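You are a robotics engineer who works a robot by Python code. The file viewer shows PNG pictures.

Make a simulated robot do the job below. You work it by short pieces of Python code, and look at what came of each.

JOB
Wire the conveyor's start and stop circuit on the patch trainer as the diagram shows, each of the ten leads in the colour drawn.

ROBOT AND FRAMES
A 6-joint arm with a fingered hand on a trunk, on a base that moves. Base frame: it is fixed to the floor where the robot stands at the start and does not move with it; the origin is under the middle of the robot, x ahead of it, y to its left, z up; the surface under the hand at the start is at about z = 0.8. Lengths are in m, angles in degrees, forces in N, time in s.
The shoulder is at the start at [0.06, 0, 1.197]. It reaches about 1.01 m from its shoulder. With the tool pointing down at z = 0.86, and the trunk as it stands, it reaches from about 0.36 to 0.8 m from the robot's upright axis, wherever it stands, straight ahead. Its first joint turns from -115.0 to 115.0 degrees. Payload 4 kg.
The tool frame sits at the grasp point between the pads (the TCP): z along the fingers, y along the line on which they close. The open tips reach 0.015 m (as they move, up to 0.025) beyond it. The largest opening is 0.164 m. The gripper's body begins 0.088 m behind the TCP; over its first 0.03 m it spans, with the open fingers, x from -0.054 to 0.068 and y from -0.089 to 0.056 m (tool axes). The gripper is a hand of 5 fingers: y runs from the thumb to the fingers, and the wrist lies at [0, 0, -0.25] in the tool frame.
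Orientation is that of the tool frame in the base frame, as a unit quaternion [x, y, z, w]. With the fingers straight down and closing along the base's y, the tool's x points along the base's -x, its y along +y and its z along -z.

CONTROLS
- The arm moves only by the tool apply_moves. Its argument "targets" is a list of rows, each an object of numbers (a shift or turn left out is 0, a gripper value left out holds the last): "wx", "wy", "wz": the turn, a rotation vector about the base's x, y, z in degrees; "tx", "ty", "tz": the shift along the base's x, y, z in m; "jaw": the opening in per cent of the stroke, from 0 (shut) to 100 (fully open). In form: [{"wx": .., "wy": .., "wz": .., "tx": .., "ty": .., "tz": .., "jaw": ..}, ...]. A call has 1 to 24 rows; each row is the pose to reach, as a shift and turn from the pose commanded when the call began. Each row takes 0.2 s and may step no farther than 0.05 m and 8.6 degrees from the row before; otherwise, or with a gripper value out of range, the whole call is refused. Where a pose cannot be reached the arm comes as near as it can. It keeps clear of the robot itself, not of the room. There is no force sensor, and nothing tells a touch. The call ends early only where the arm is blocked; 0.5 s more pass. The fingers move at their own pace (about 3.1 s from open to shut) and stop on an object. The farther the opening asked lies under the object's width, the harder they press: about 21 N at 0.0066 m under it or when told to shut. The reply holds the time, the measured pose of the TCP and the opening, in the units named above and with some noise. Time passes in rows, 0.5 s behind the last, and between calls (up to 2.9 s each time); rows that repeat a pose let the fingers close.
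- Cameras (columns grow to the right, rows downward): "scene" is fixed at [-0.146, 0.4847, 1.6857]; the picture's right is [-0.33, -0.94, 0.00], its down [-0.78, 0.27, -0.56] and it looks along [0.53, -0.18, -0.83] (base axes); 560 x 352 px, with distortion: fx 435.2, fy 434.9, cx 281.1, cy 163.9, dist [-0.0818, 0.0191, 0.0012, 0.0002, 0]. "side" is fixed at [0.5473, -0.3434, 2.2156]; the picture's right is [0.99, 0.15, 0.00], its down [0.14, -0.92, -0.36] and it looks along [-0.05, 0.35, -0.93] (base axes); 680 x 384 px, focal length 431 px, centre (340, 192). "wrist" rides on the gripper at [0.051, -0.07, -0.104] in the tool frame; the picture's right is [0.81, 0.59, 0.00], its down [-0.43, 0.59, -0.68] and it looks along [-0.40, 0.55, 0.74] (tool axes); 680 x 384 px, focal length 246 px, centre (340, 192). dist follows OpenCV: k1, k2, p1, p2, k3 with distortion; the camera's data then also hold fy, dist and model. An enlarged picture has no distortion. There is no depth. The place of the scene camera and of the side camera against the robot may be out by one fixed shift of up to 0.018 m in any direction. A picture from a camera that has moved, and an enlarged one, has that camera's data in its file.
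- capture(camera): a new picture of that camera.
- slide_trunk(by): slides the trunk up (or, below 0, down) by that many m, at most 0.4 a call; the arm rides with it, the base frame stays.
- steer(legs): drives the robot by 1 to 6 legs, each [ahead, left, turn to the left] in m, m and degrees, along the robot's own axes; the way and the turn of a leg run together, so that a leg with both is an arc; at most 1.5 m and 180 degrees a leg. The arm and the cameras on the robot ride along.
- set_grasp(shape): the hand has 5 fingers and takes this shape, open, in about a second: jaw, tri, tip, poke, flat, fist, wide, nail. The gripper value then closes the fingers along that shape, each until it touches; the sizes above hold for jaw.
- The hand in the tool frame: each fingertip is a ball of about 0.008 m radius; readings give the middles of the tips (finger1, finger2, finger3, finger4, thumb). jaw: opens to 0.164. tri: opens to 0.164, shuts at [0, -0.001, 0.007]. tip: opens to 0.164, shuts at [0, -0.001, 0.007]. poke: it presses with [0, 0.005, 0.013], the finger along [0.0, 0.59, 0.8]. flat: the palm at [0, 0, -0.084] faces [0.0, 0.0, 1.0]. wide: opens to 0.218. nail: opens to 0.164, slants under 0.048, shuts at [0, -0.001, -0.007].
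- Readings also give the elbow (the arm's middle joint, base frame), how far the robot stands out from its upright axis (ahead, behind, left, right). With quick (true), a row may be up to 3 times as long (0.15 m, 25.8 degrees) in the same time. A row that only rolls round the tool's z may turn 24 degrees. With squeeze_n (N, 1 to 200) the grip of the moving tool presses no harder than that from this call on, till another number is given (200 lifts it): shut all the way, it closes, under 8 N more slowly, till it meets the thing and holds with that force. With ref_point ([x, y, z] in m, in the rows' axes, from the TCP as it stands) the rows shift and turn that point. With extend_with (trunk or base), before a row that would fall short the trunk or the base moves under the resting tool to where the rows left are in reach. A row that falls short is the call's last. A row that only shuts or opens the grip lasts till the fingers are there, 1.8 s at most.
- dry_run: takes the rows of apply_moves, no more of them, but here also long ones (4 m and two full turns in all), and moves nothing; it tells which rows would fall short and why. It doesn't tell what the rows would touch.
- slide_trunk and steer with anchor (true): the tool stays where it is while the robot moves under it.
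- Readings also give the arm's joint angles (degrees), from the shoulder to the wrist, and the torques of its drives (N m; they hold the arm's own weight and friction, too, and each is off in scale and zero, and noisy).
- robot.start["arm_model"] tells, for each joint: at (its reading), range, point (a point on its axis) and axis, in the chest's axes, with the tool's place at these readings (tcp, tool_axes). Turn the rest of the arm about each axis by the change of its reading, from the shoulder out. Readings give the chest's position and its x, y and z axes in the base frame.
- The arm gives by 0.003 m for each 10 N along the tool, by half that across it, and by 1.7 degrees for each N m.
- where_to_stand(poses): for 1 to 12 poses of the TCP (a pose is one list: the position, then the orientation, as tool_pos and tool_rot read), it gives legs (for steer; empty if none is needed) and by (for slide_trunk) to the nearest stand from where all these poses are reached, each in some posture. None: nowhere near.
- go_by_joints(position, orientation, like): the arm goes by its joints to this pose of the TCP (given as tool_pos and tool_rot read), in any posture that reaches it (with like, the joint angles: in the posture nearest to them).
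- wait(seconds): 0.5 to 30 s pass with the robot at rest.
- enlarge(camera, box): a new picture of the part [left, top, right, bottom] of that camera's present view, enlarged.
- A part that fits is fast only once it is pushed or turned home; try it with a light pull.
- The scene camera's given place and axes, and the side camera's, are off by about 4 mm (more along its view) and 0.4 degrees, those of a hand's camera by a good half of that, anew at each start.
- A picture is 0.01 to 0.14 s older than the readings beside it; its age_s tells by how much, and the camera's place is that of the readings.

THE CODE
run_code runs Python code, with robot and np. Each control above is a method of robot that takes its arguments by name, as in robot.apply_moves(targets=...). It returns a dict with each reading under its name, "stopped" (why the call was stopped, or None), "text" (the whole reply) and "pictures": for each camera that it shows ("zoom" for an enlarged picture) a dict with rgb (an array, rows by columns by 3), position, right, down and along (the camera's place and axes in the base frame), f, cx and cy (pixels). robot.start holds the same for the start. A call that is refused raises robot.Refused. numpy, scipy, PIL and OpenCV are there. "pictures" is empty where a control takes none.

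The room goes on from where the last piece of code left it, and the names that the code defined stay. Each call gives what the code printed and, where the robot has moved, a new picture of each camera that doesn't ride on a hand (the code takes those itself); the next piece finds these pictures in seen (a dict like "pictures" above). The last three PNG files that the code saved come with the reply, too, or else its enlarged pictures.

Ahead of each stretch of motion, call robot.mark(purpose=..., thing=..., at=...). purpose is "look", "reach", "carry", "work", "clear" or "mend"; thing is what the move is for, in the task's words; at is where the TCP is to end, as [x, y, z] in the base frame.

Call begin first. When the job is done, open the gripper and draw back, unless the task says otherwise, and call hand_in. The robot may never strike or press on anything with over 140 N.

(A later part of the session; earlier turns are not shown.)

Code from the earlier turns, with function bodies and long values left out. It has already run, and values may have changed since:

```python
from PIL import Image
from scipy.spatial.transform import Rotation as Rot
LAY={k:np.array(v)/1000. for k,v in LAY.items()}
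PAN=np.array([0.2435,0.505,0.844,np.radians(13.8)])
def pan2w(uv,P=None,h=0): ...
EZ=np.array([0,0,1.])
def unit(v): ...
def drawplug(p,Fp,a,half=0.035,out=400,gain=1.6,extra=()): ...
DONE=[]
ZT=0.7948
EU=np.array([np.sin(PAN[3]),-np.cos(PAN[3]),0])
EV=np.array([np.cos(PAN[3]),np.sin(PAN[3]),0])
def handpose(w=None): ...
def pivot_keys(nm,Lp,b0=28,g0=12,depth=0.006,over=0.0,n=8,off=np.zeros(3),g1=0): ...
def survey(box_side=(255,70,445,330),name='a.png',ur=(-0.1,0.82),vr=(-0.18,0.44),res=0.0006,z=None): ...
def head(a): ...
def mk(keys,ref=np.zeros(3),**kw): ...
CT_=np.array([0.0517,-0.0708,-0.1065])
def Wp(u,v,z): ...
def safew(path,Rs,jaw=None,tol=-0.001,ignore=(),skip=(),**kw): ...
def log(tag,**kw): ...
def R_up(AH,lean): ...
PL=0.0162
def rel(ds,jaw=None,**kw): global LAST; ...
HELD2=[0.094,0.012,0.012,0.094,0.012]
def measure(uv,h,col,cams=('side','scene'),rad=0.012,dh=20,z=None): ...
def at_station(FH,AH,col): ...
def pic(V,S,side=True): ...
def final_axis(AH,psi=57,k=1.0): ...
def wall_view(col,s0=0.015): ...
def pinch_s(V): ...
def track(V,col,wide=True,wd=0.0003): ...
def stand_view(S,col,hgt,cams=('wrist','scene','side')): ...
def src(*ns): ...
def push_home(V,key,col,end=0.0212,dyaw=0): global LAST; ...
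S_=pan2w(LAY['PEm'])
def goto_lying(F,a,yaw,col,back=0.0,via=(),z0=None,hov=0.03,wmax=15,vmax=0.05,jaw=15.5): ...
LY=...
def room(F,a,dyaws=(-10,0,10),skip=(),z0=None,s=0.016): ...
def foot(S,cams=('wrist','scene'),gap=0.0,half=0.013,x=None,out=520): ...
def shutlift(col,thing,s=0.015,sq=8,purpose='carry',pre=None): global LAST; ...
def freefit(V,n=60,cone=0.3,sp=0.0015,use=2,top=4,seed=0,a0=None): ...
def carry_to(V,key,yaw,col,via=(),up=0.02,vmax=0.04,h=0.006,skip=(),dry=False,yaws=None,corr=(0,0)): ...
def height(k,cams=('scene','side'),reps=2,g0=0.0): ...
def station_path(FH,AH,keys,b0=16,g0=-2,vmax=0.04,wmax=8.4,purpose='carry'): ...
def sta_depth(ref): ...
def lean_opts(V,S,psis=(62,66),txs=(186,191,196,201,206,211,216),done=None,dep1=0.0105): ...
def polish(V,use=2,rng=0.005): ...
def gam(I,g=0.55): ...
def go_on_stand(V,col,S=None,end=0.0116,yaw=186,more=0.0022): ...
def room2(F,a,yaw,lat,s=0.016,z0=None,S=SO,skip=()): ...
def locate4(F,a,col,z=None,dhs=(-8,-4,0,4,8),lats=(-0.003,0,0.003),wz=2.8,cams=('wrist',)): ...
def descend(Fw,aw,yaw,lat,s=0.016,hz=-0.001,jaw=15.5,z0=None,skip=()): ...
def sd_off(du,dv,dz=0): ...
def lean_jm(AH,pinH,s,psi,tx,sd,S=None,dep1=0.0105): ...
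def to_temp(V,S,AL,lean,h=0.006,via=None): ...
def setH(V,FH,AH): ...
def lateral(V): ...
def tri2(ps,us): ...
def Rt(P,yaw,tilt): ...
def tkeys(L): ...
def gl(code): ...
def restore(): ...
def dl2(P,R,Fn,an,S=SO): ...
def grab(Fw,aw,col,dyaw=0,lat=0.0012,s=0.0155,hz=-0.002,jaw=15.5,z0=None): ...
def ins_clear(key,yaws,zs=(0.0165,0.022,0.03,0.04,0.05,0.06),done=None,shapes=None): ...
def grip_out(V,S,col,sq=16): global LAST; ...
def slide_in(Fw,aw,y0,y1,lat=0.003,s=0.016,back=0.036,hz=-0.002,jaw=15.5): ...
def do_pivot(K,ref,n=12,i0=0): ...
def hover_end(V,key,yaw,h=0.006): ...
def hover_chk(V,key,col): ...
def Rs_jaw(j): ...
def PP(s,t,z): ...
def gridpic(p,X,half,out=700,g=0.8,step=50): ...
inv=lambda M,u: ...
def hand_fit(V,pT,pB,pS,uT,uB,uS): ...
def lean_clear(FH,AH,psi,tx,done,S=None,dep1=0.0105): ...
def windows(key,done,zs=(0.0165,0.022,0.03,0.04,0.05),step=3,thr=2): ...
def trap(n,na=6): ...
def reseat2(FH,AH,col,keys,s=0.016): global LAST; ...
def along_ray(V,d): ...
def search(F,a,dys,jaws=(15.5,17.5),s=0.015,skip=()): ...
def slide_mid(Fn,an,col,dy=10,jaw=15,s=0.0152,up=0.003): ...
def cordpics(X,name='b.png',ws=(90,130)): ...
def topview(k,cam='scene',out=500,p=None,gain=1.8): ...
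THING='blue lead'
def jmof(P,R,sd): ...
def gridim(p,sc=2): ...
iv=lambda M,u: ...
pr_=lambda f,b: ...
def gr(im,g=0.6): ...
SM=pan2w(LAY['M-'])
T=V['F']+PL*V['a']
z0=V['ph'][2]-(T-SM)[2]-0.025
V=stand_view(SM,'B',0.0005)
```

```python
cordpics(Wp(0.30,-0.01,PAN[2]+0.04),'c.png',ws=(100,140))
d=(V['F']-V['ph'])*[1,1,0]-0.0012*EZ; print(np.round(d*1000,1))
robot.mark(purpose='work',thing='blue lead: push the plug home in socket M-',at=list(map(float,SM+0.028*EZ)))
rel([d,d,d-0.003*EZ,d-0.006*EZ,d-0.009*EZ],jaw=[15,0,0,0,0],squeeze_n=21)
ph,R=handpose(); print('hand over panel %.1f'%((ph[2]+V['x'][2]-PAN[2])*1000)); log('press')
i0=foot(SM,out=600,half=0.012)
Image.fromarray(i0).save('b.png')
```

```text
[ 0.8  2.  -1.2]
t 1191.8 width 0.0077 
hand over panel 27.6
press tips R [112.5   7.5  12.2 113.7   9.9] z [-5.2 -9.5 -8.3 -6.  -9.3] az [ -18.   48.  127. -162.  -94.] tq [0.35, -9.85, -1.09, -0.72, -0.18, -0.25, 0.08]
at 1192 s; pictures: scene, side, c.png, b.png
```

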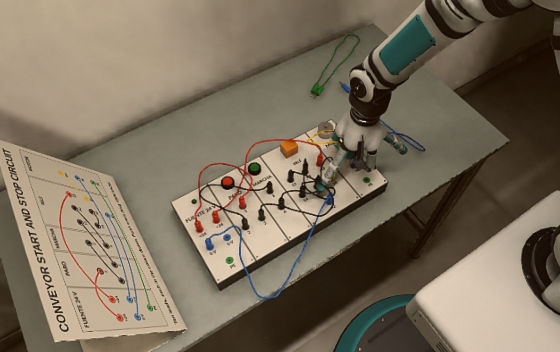

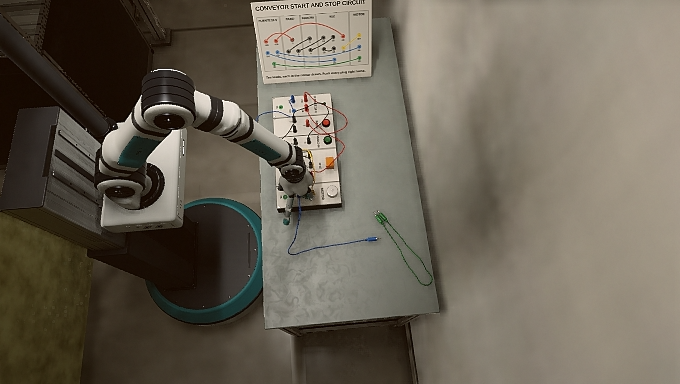

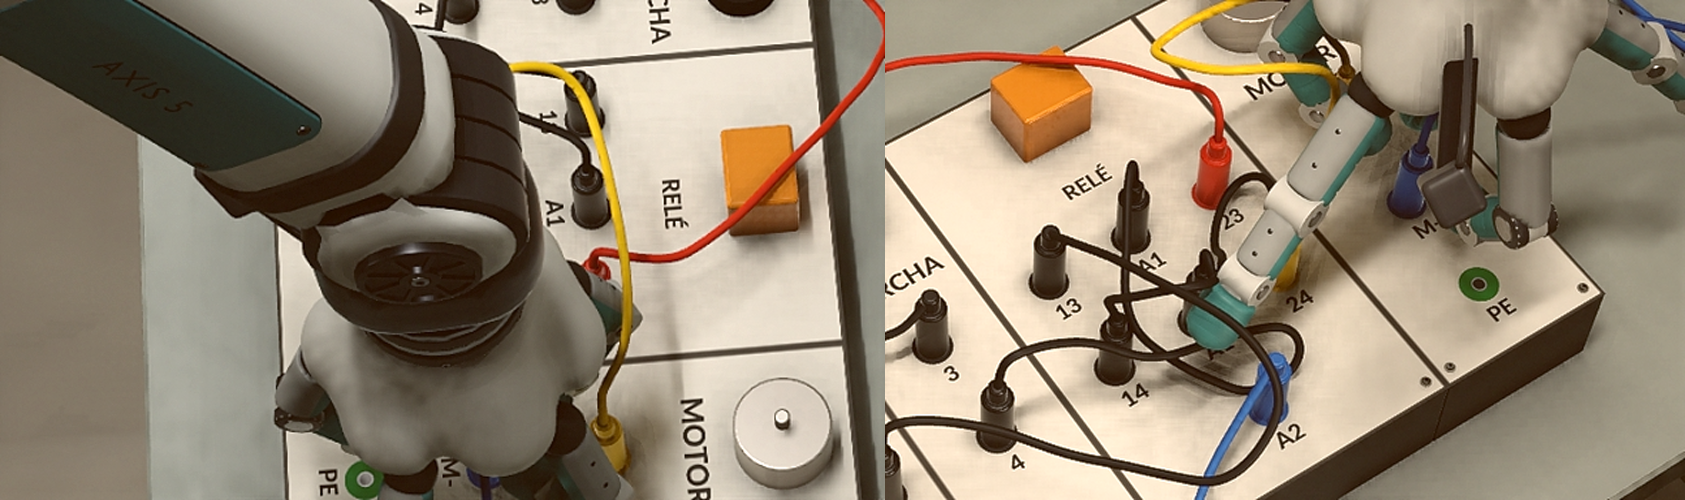

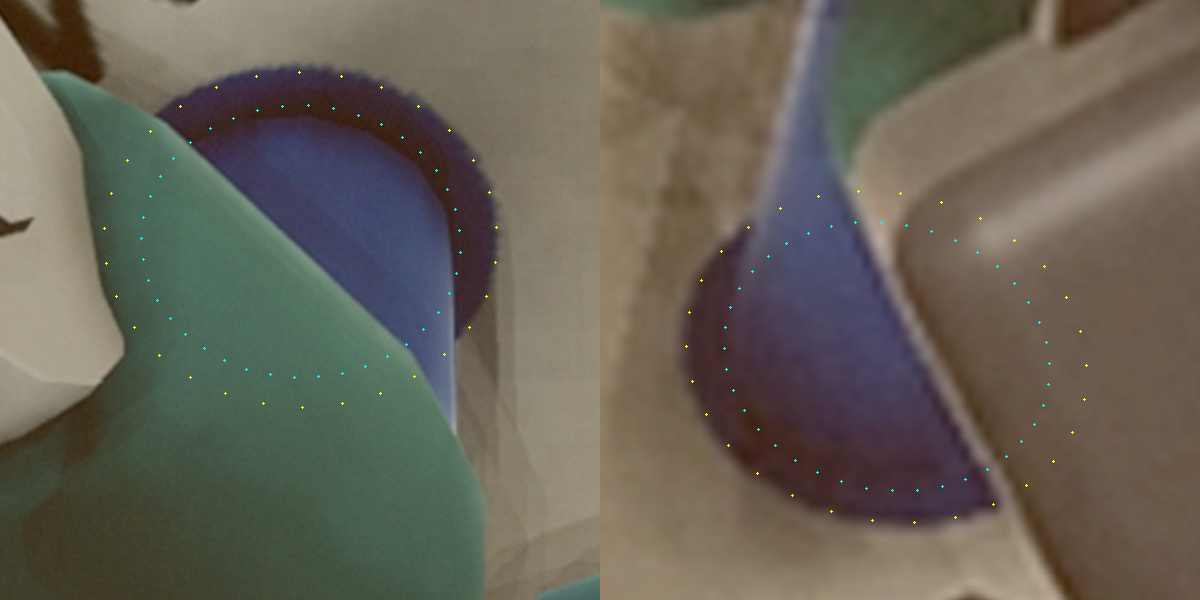

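```python
robot.mark(purpose='clear',thing='blue lead in socket M-',at=list(map(float,SM+0.1*EZ+0.075*EU-0.03*EV)))
ds=[0.004*EZ,0.008*EZ,0.016*EZ,0.025*EZ+0.003*EU-0.003*EV,0.029*EZ+0.017*EU-0.016*EV,0.034*EZ+0.037*EU-0.024*EV,0.045*EZ+0.057*EU-0.027*EV,0.062*EZ+0.070*EU-0.027*EV,0.078*EZ+0.076*EU-0.026*EV]
rel(ds,jaw=15.5,squeeze_n=3); log('out')
cordpics(Wp(0.40,0.0,PAN[2]+0.04),'b.png',ws=(150,200))
Fb1,ab1,im=measure((0.58,0.225),100,'B',rad=0.03); Image.fromarray(im).save('a.png')
```

```text
t 1194.1 width 0.0255 
out tips R [118.8  20.6  20.  118.8  21.3] z [-10.8  -7.   -7.1 -11.3  -7.3] az [ -18.   56.  127. -162.  -88.] tq [-0.03, -15.7, -0.49, -5.25, -0.04, 0.04, 0.11]
plug [0.5727 0.2436] heading 88 (0, 0) [0.0, 0.0] 1
at 1194 s; pictures: scene, side, b.png, a.png
```

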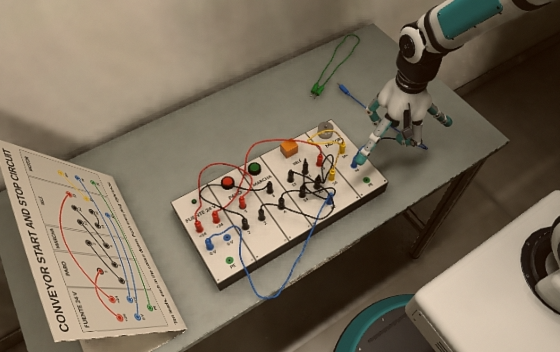

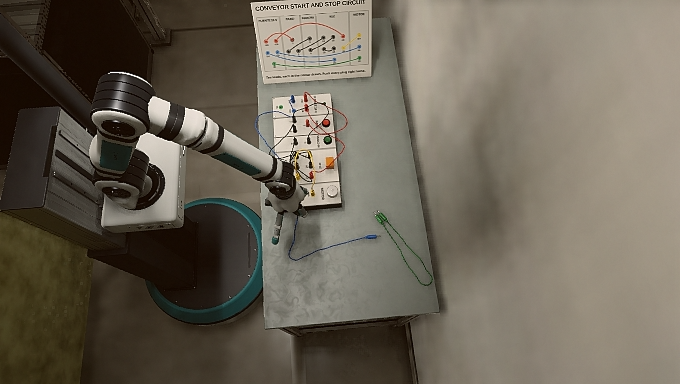

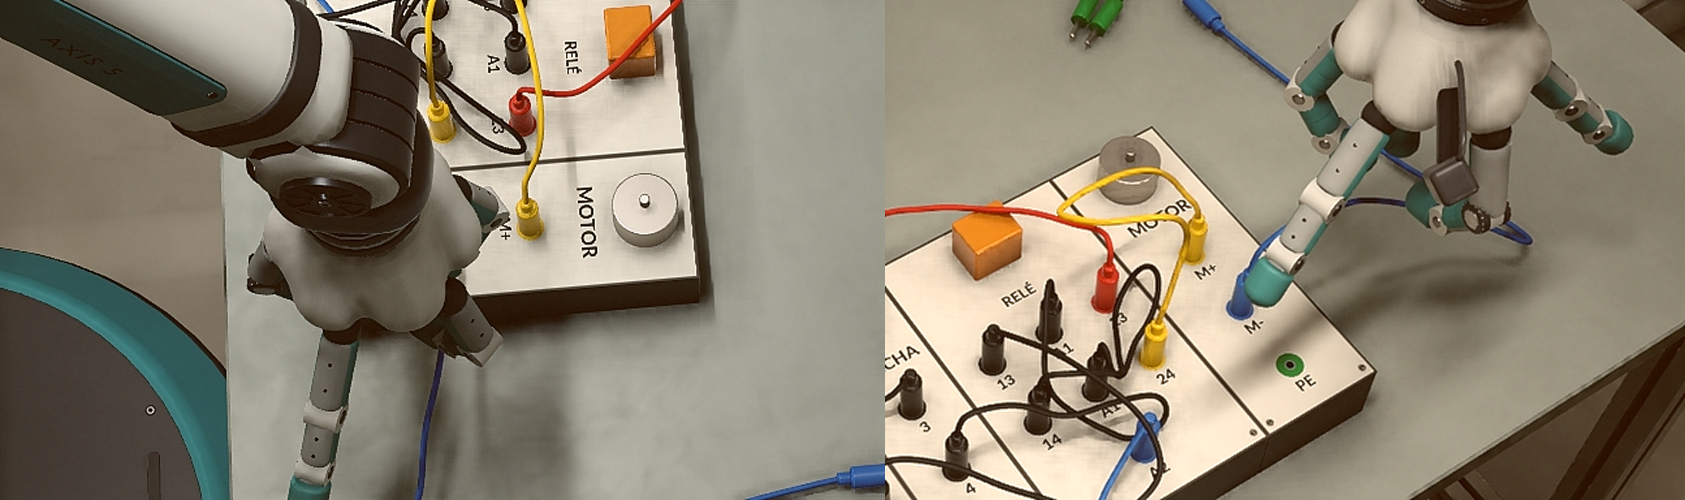

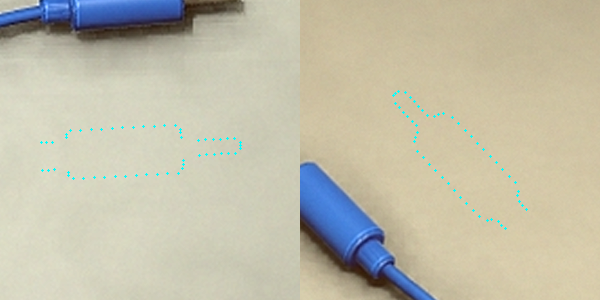

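```python
Fb1,ab1,im=measure((0.536,0.231),92,'B',rad=0.015); Image.fromarray(im).save('a.png')
LY.pop('Bb1',None); room(Fb1,ab1,(-9,0,7))
survey(name='b.png',ur=(0.3,0.82),vr=(-0.16,0.44),res=0.0005)
print('M-',height('M-'))
```

```text
plug [0.5315 0.2487] heading 90 (88, 106) [1.0, 0.97] 2
-9 {'G2': 17} q [11. 70. 61.  0. 49. 87.] 32 spare tips [[0.514, 0.348], [0.48, 0.128]]
0 {} q [11. 70. 61.  0. 49. 78.] 32 spare tips [[0.496, 0.344], [0.497, 0.122]]
7 {} q [11. 70. 61.  0. 49. 71.] 32 spare tips [[0.483, 0.339], [0.511, 0.118]]
M- (np.float64(0.7642621251108547), array([ 0.2827, -1.0351]), [[17, 5, 4, 3], [0, 0, 0, 0]], 0.07956268098097702)
at 1194 s; pictures: a.png, b.png
```

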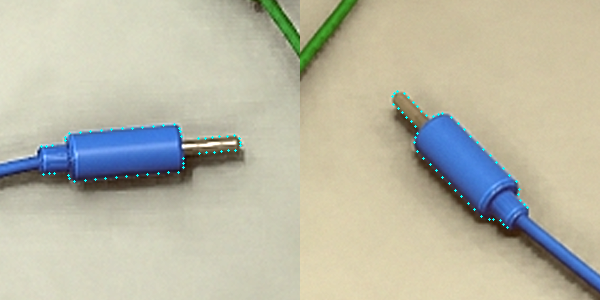

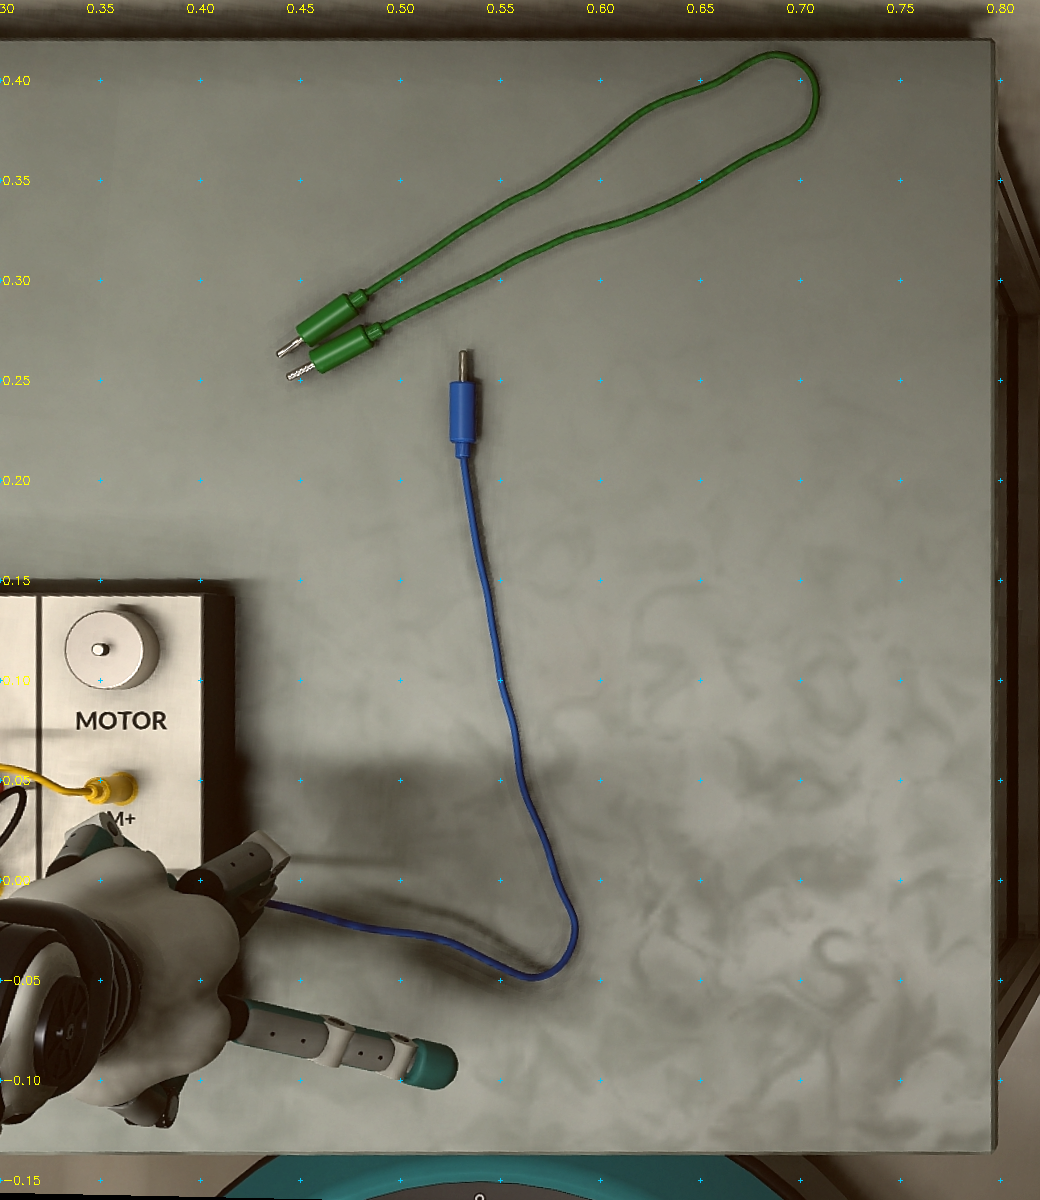

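```python
Fw,aw=goto_lying(Fb1,ab1,90,'B',via=[(0.48,0.04,PAN[2]+0.12,148),(0.515,0.17,PAN[2]+0.085,106)])
Fw,aw=locate4(Fw,aw,'B')
print('M-',height('M-'))
FH,AH=grab(Fw,aw,'B',dyaw=0,lat=0.0015,hz=-0.0012)
```

```text
rows 10 joint margin 22 chest 0.173 step 14 min q5 34 end [11. 66. 63.  0. 51. 79.] {'table': 28}
t 1197.2 err mm [ 1.8  1.4 -0.8] deg 0.12 width 0.0255 q [11.0, 65.6, 0.0, 63.3, 0.0, 51.2, 78.7]
wrist [0.533  0.2515] heading 90 (36, 40) axial 0.0 (4.4) against the start value, mm [ 1.6  2.7 -0. ]
[0.5331 0.2515] heading 90 (36, 40) 4.7 in hand [16.4  1.4 23.4] [ 1.  0. -0.]
M- (np.float64(1.3250212387886315), array([-0.6509, -1.4051]), [[17, 10, 8, 8], [11, 0, 1, 7]], 0.20346887397477204)
rows 5 joint margin 30 chest 0.385 step 2 min q5 49 end [11. 70. 60.  0. 49. 79.] {'table': -6}
t 1198.5 err mm [-0.4 -0.6  1. ] deg 0.11 width 0.0259 q [11.2, 69.6, 0.0, 60.5, 0.0, 49.9, 78.5]
hand over surface 1.3 [-1.  -0.9  2.5] torques [-28.24, -0.94, -7.1] [-24.67, -0.98, -4.83]
[0.5346 0.2494] heading 90 (52, 53) 8.2 in hand [14.6 -0.6 -5.3] [ 1. -0.  0.]
look first [-0.9 -0.6 -5.3]
at 1199 s; pictures: scene, side, a.png
```

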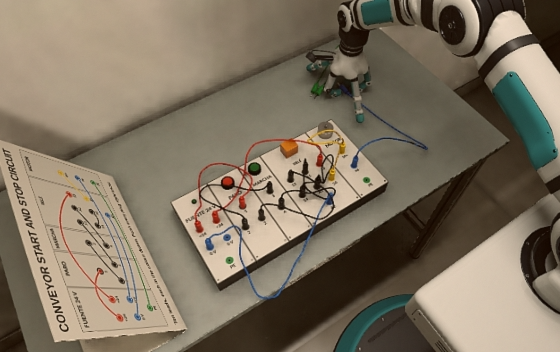

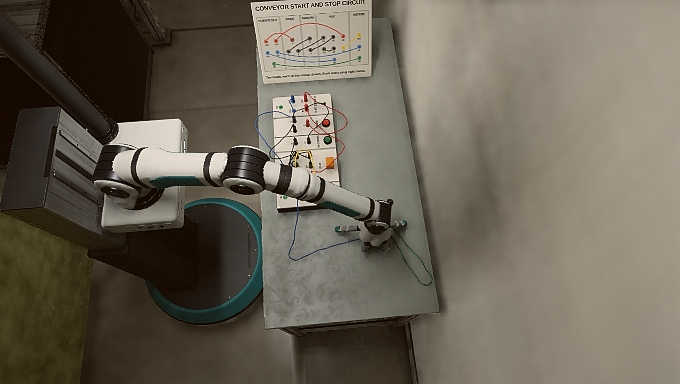

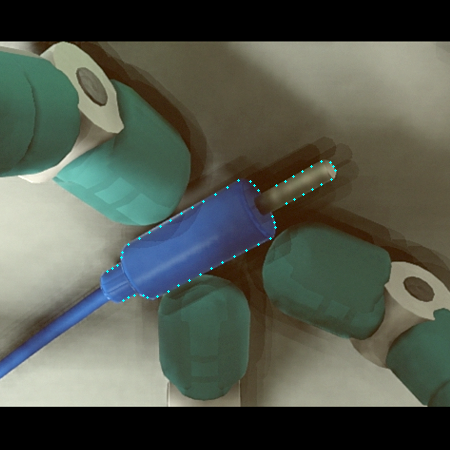

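```python
log('down'); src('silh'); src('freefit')
Image.fromarray(np.hstack([topview(k,'scene',gain=1.4,out=480) for k in ('M-','M+','24','0Vl')])).save('b.png')
for k in ('M-','M+','24','0Vl'): print(k,height(k,cams=('scene',),reps=3))
```

```text
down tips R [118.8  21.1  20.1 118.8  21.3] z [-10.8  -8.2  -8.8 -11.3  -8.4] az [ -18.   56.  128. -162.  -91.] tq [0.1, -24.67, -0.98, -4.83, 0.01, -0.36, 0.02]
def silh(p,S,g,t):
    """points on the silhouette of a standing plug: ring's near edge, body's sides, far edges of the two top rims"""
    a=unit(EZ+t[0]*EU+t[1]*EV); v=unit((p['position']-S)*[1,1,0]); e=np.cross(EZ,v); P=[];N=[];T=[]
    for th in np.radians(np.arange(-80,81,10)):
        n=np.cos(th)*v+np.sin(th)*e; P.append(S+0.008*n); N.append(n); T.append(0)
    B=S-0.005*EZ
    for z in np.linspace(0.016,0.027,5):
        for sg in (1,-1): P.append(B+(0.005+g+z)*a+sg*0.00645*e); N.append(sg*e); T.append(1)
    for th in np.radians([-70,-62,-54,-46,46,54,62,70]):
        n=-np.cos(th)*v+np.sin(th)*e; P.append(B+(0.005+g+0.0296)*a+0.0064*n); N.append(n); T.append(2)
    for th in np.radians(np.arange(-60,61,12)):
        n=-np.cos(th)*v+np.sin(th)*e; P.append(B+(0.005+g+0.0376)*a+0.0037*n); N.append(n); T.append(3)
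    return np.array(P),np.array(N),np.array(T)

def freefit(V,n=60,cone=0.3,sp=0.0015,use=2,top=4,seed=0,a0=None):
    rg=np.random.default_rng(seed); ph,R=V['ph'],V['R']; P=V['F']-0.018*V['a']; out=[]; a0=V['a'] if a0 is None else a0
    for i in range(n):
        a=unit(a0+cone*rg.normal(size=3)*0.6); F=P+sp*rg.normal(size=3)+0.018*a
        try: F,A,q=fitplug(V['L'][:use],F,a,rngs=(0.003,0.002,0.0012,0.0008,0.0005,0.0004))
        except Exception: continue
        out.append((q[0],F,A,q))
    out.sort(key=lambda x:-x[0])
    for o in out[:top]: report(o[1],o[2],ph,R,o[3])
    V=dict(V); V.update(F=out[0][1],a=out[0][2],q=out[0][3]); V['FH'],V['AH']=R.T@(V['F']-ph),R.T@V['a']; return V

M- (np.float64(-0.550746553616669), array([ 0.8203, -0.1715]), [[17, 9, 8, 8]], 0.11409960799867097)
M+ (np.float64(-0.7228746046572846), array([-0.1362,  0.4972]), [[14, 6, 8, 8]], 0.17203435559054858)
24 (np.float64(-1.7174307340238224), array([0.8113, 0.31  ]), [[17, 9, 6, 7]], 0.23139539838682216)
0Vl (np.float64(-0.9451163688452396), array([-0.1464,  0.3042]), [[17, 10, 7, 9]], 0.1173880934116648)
at 1199 s; pictures: b.png
```

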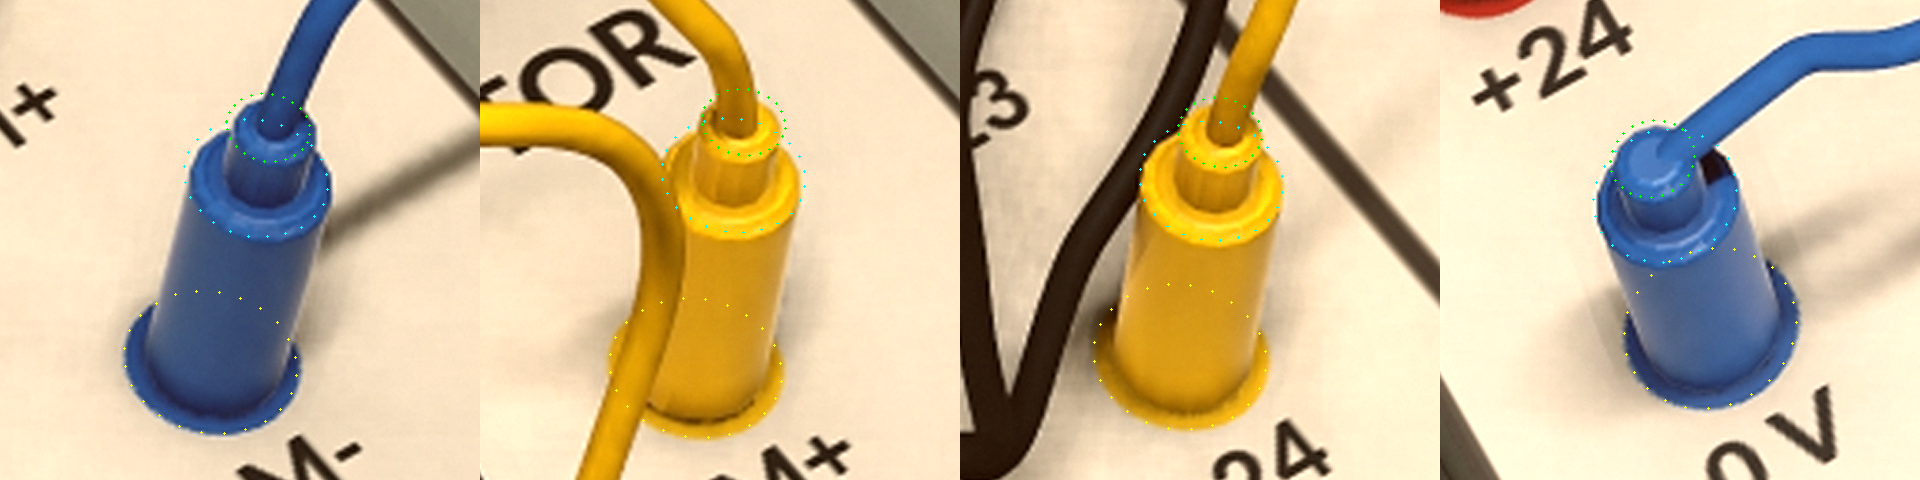

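```python
FH,AH,im=shutlift('B',THING,0.0150); Image.fromarray(gam(im,0.8)).save('a.png')
```

```text
shut 0.0143 1199.2
lifted tips R [ 99.6  14.   13.1 100.2  13.9] z [ 2.7 -7.4 -8.1  2.  -7.8] az [ -18.   52.  130. -162.  -87.] tq [-0.22, -28.56, -1.24, -7.29, 0.02, 0.09, 0.01]
0.0131
front [15.1 -1.1 -7. ] axis [ 0.999 -0.035 -0.034] psi -2 (41, 44) ['T s=13.9 d=13.3', 'f2 s=6.9 d=11.9', 'f3 s=23.8 d=10.6'] off chord 1.7 | tip [0.5337 0.2659] -13.2 over panel tilt 91.7
at 1201 s; pictures: scene, side, a.png
```

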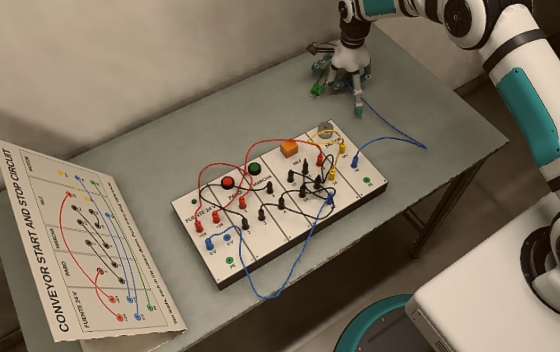

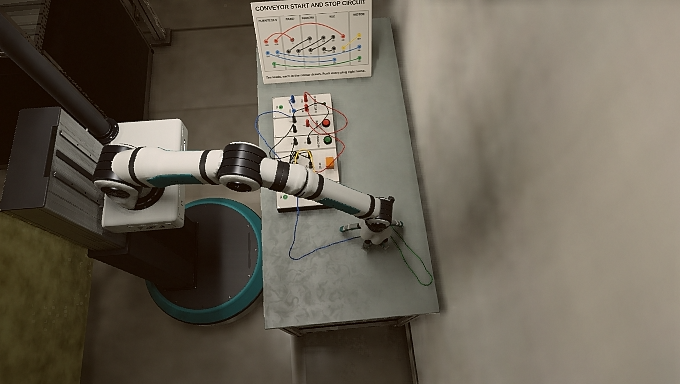

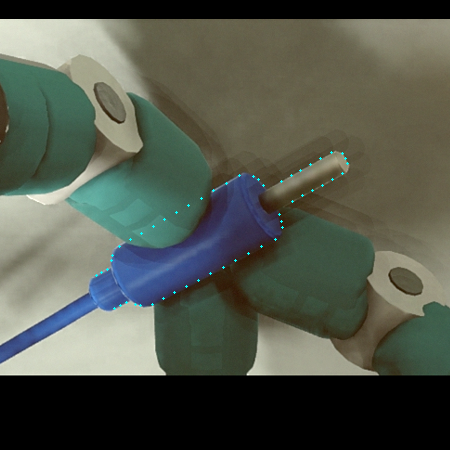

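```python
path,K,ref=station_path(FH,AH,[(0.545,0.18,ZT+0.095,102,0),(0.567,0.07,ZT+0.155,135,0),(0.552,-0.032,ZT+0.14,168,4),(0.497,-0.064,0.875,182,11)])
if safew(path,HELD2,jaw=0,squeeze_n=8):
    F2,A2,im,x=at_station(FH,AH,'B'); Image.fromarray(gam(im,0.7)).save('a.png'); cordpics(Wp(0.5,0.0,ZT+0.03),'c.png',ws=(170,190))
```

```text
rows 17 joint margin 13 chest 0.149 step 24 min q5 18 end [ -3.  35. 133. -57.  19.  58.] {'panel': 5, 'table': 2, 'M-': 25}
t 1204.4 err mm [-2.3 -2.1 -0.1] deg 0.17 width 0.0124 q [-2.8, 33.4, 0.0, 134.1, -56.4, 19.5, 57.5]
front [14.8 -1.  -6.2] axis [ 0.999 -0.029 -0.032] psi -2 (44, 44) ['T s=13.6 d=13.4', 'f2 s=7.3 d=12.4', 'f3 s=22.2 d=11.9'] off chord 2.1 | tip [ 0.4222 -0.0698] -6.0 over panel tilt 75.8
no sockets seen
tip [ 0.4222 -0.0698] 6.0 under the top
at 1205 s; pictures: scene, side, a.png, c.png
```

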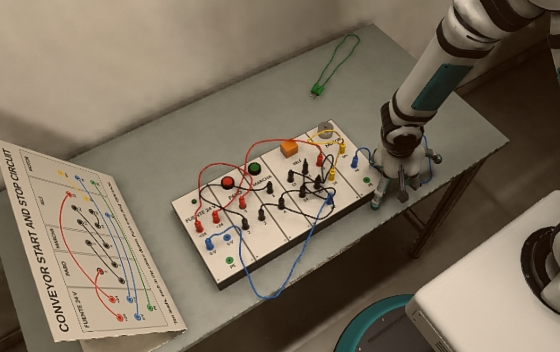

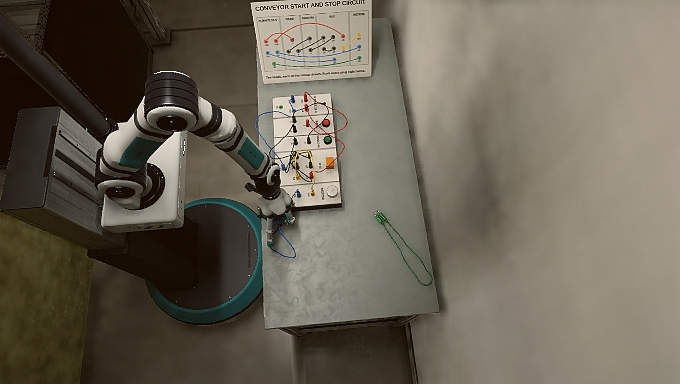

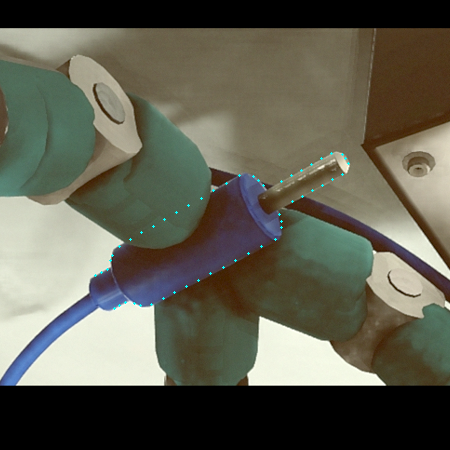

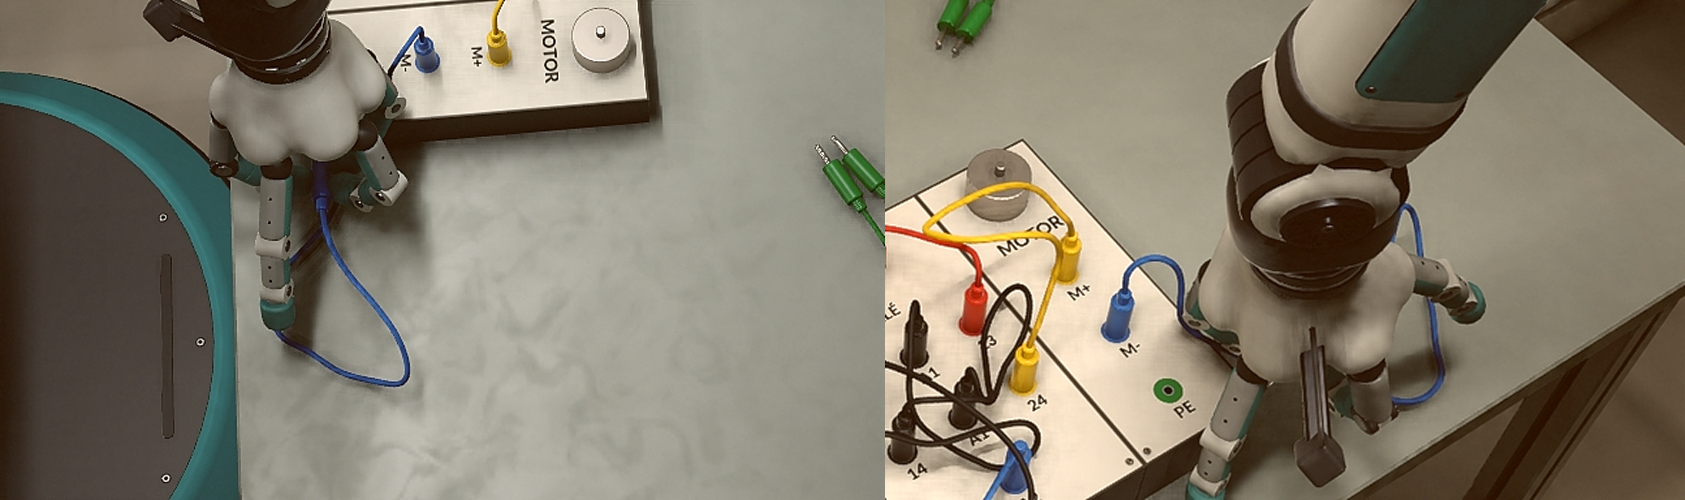

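```python
def pivot_only(FH,AH,col,n=12,extra=0.0018):
    s_=float(FH[0]-0.0003); ref=FH-s_*AH; d0=sta_depth(ref)-min(0,AH[2])*0.018; K=pivot_keys('NR',s_+PL+0.001,b0=16,g0=-2,n=19,depth=0.0075)
    K=[(P-(1-min(1,i/(n-1)))*((d0-0.0075)*EZ+extra*EU),R) for i,(P,R) in enumerate(K)]
    if not do_pivot(K,ref,n): raise RuntimeError('pivot not run')
    return wall_view(col)
def show2(Vs,name='a.png',out=480,extra=()):
    Image.fromarray(np.vstack([np.hstack([gam(drawplug(v['L'][i],v['F'],v['a'],0.036,out,2.3,extra=extra),0.65) for v in Vs]) for i in (0,1)])).save(name)
V=pivot_only(F2,A2,'B'); log('tipped')
Vs=[V,setH(V,np.array([0.0072,0.0005,0.0100]),[0.61,0.07,0.79])]; Vs[1]=freefit(Vs[1],n=30,cone=0.15,use=1)
show2(Vs)
```

```text
rows 9 joint margin 13 chest 0.150 step 7 min q5 16 end [  0.  30. 134. -23.  16.  21.] {'panel': 1, 'table': 1, 'M-': 16}
t 1206.8 err mm [ 2.9 -0.3  0.2] deg 0.36 width 0.0108 q [0.5, 29.5, 0.0, 133.7, -21.4, 17.1, 20.0]
wrist tied to ['PEm'] shift [-1.4 -1.1 -1.2] [-0.01  0.02 -0.01] rms 0.1
front [7.3 0.  5.4] axis [0.702 0.081 0.708] psi 45 (25, 27) ['T s=15.4 d=11.9', 'f2 s=9.6 d=13.8', 'f3 s=18.5 d=12.9'] off chord 1.7 | tip [ 0.416  -0.0651] -7.3 over panel tilt 38.8
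tipped tips R [93.9 11.2 13.3 94.2 12.4] z [ 4.7 -9.  -7.8  4.3 -7.7] az [ -18.   51.  122. -162.  -90.] tq [-1.01, -16.41, -0.9, -2.01, 0.12, -0.05, 0.08]
front [ 7.2  0.5 10. ] axis [0.61 0.07 0.79] psi 52 (25, 27) ['T s=19.3 d=12.6', 'f2 s=14.5 d=14.8', 'f3 s=22.0 d=12.4'] off chord 2.3 | tip [ 0.4182 -0.0647] -13.0 over panel tilt 31.7
front [ 8.  -0.7  4.6] axis [0.788 0.005 0.616] psi 38 (26, 26) ['T s=14.0 d=12.5', 'f2 s=9.0 d=13.8', 'f3 s=19.5 d=12.1'] off chord 2.6 | tip [ 0.4136 -0.067 ] -5.2 over panel tilt 45.7
front [ 8.  -0.7  4.5] axis [0.783 0.009 0.622] psi 38 (25, 26) ['T s=14.1 d=12.4', 'f2 s=9.0 d=13.8', 'f3 s=19.4 d=12.2'] off chord 2.4 | tip [ 0.4137 -0.067 ] -5.3 over panel tilt 45.3
front [ 7.9 -0.6  4.6] axis [0.78  0.012 0.626] psi 39 (25, 26) ['T s=14.1 d=12.5', 'f2 s=9.1 d=13.8', 'f3 s=19.4 d=12.2'] off chord 2.4 | tip [ 0.4138 -0.0669] -5.4 over panel tilt 45.0
front [ 7.9 -0.6  4.7] axis [0.777 0.015 0.629] psi 39 (25, 26) ['T s=14.2 d=12.5', 'f2 s=9.1 d=13.8', 'f3 s=19.4 d=12.1'] off chord 2.5 | tip [ 0.4139 -0.0667] -5.6 over panel tilt 44.7
at 1207 s; pictures: scene, side, a.png
```

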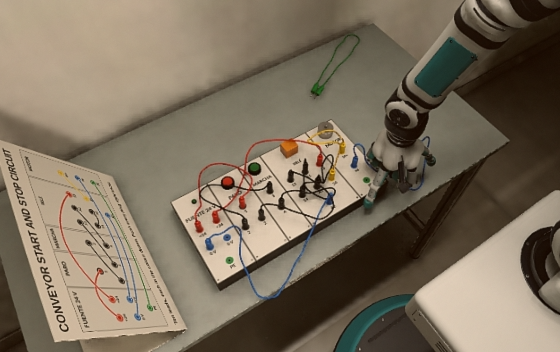

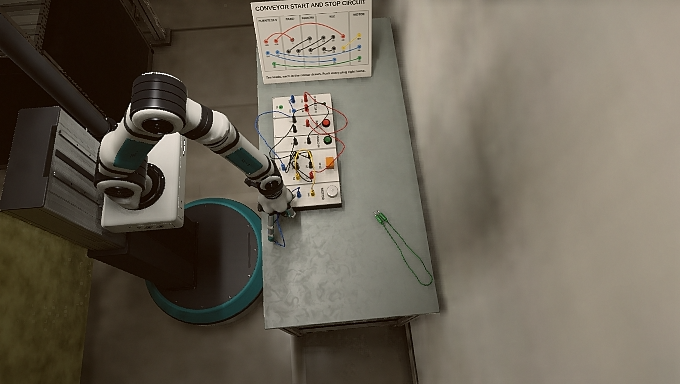

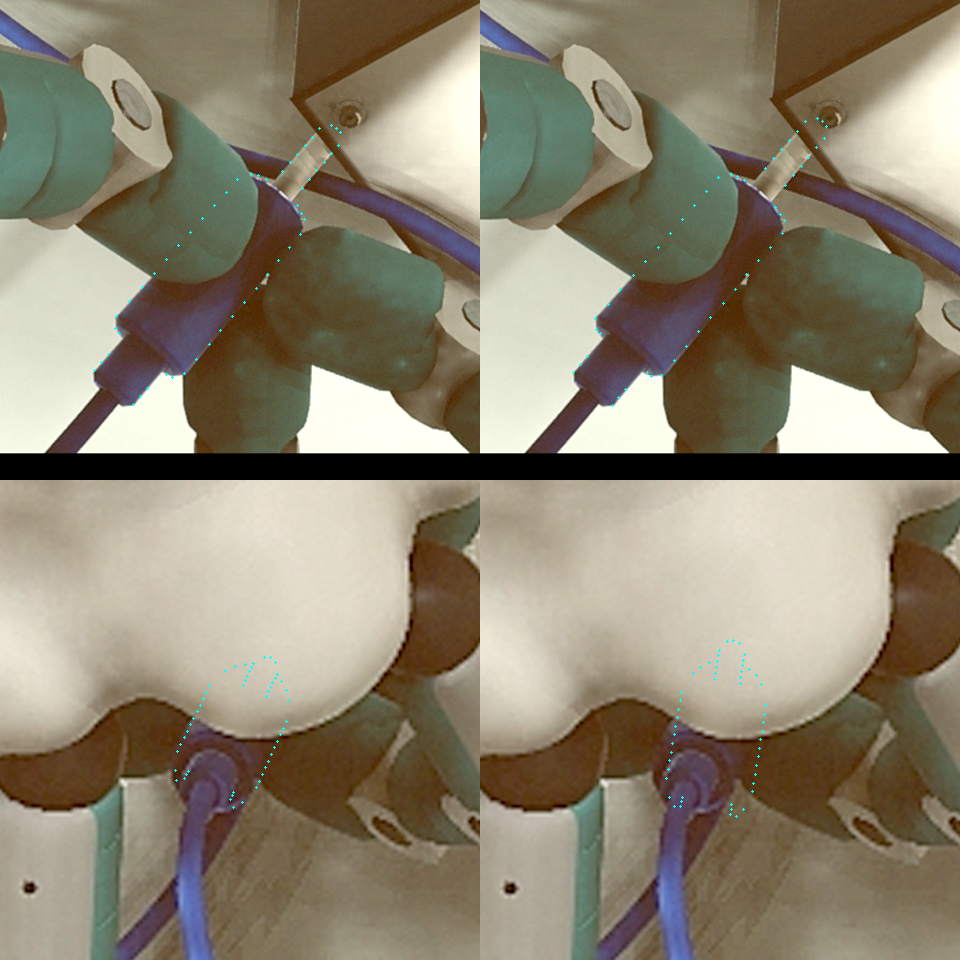

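```python
print(pinch_s(V))
o=lean_opts(V,S_,psis=(58,62,66),txs=(228,234,240,246,252,258))
for x in o[:10]: print('%.1f psi %d tool x %d jm %.0f'%(x[0],x[1],x[2],x[4]),x[5])
cordpics(Wp(0.45,-0.04,ZT+0.04),'c.png',ws=(110,130))
Image.fromarray(gam(robot.capture(camera='wrist')['pictures']['wrist']['rgb'],0.6)).resize((1360,768)).save('b.png')
```

```text
0.015952622266917807
4.3 psi 66 tool x 240 jm 3 {'panel': 6, 'table': 8, 'M-': 8}
4.2 psi 66 tool x 246 jm 2 {'panel': 6, 'table': 8, 'M-': 10}
3.6 psi 66 tool x 234 jm 5 {'panel': 6, 'table': 8, 'M-': 5}
3.1 psi 62 tool x 228 jm 6 {'panel': 5, 'table': 4, 'M-': 5}
3.0 psi 62 tool x 234 jm 4 {'panel': 5, 'table': 4, 'M-': 8}
2.9 psi 62 tool x 240 jm 3 {'panel': 5, 'table': 4, 'M-': 10}
2.4 psi 66 tool x 252 jm 2 {'panel': 6, 'table': 8, 'M-': 12}
0.8 psi 66 tool x 258 jm 1 {'panel': 6, 'table': 8, 'M-': 14}
0.5 psi 62 tool x 246 jm 1 {'panel': 5, 'table': 4, 'M-': 12}
0.2 psi 66 tool x 228 jm 6 {'panel': 6, 'table': 8, 'M-': 2}
at 1207 s; pictures: c.png, b.png
```

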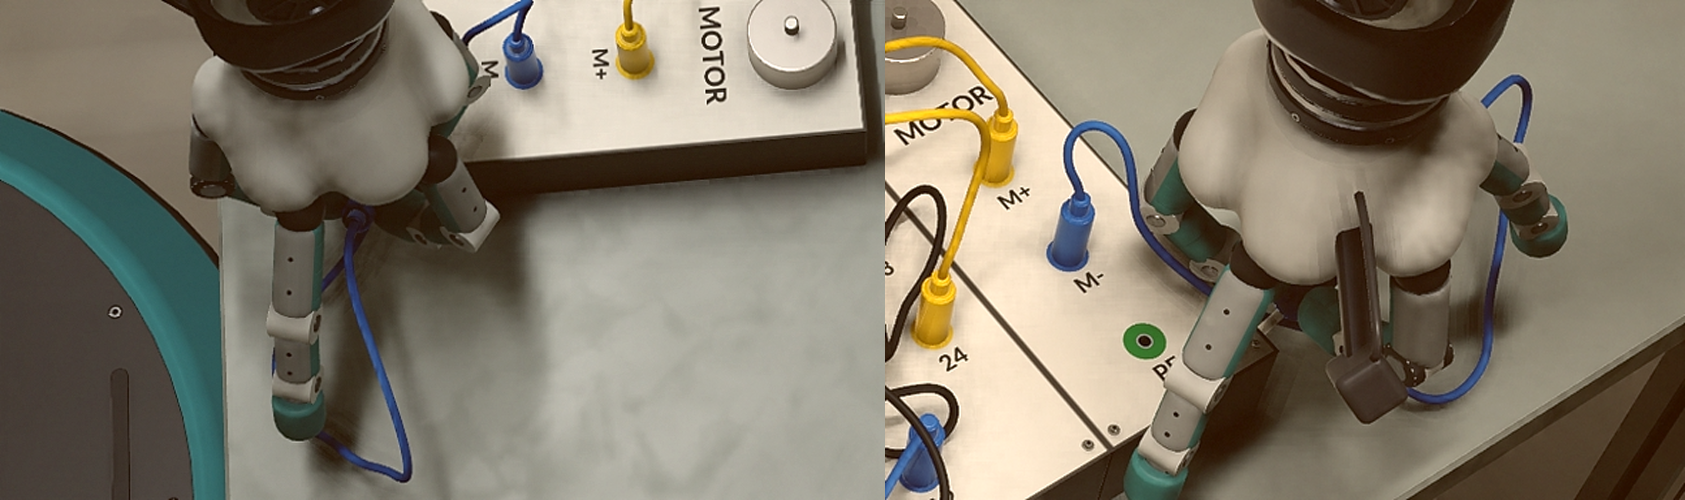

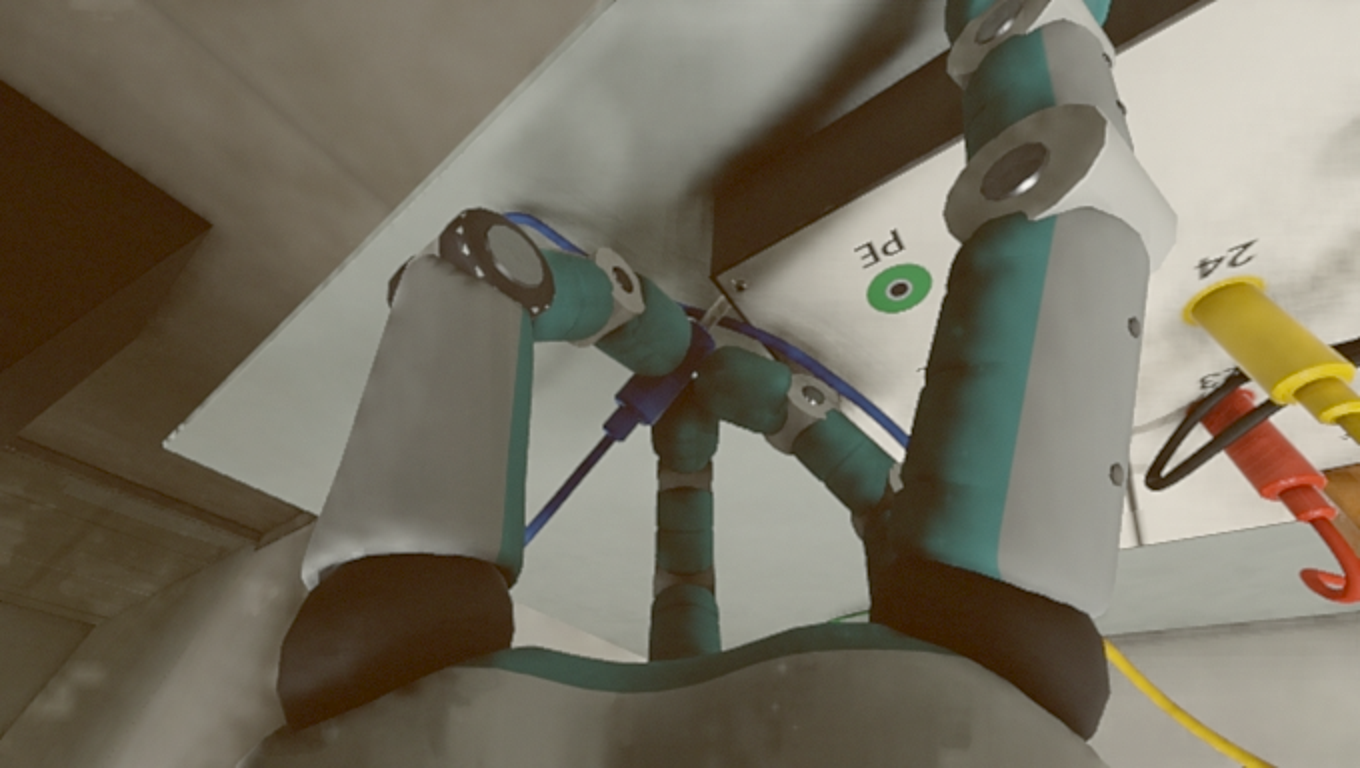

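```python
def slerp(Ra,Rb,t): return (Rot.from_matrix(Ra)*Rot.from_rotvec(t*(Rot.from_matrix(Ra).inv()*Rot.from_matrix(Rb)).as_rotvec())).as_matrix()
def lean_path(V,S,psi,tx,via,h=0.006,vmax=0.018,wmax=7.5):
    AL=final_axis(V['AH'],psi); l0=head(R_up(AL,190)[:,0])%360; Ri=R_up(AL,190+tx-l0); ph,R=handpose(); tipH=V['FH']+PL*V['AH']; T=ph+R@tipH
    dr=unit(Ri@(tipH-CT_)); end=S-dr*h/abs(dr[2])
    keys=[(T+0.003*EU+0.007*EZ,R)]+[(Wp(u,v,PAN[2]+z),slerp(R,Ri,t)) for u,v,z,t in via]+[(end+0.008*EZ+0.002*EU-0.002*EV,Ri),(end,Ri)]
    return mk(keys,tipH,vmax=vmax,wmax=wmax,vend=0.25),end-Ri@tipH
path,at=lean_path(V,S_,63,234,[(0.422,-0.071,0.028,0.2),(0.408,-0.071,0.042,0.6),(0.384,-0.062,0.034,1.0)])
robot.mark(purpose='carry',thing=THING+': stand the plug in a free socket',at=list(map(float,at)))
if safew(path,HELD2,jaw=0):
    Vt=track(V,'B'); Vp=polish(Vt,rng=0.004); show2([Vt,Vp],extra=[S_]); Image.fromarray(pic(Vt,S_)).save('b.png'); cordpics(Wp(0.42,-0.04,ZT+0.04),'c.png',ws=(130,150))
```

```text
rows 13 joint margin 1 chest 0.088 step 12 min q5 17 end [ -17.   29.  143. -113.   24.   74.] {'panel': 8, 'table': 20, 'M-': 14}
NOT RUN
at 1207 s; pictures: none, as the robot has not moved
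```

```python
path,at=lean_path(V,S_,63,234,[(0.422,-0.070,0.028,0.2),(0.407,-0.066,0.042,0.55),(0.386,-0.056,0.033,0.88)])
robot.mark(purpose='carry',thing=THING+': stand the plug in a free socket',at=list(map(float,at)))
if safew(path,HELD2,jaw=0):
    Vt=track(V,'B'); Vp=polish(Vt,rng=0.004); show2([Vt,Vp],extra=[S_]); Image.fromarray(pic(Vt,S_)).save('b.png'); cordpics(Wp(0.42,-0.04,ZT+0.04),'c.png',ws=(130,150))
```

```text
rows 12 joint margin 3 chest 0.102 step 12 min q5 17 end [ -17.   29.  143. -113.   24.   74.] {'panel': 8, 'table': 20, 'M-': 14}
t 1209.6 err mm [-1.1  3.6  0.5] deg 0.38 width 0.0107 q [-17.3, 27.6, 0.0, 143.7, -112.0, 23.9, 73.1]
wrist tied to ['PEm'] shift [0.6 0.5 1. ] [ 0.01 -0.02  0.  ] rms 0.0
front [ 7.7 -0.4  5.2] axis [0.764 0.069 0.642] psi 40 (31, 35) ['T s=15.1 d=12.0', 'f2 s=8.9 d=14.3', 'f3 s=18.8 d=13.0'] off chord 2.8 | tip [ 0.3741 -0.0566] 7.4 over panel tilt 22.0
front [ 7.5 -0.4  5.2] axis [0.797 0.036 0.603] psi 37 ((34, 35), 'axial 0.0 (5.4)') ['T s=14.3 d=12.9', 'f2 s=8.6 d=14.5', 'f3 s=19.1 d=12.5'] off chord 3.7 | tip [ 0.3742 -0.0575] 7.7 over panel tilt 24.7
at 1210 s; pictures: scene, side, a.png, b.png, c.png
```

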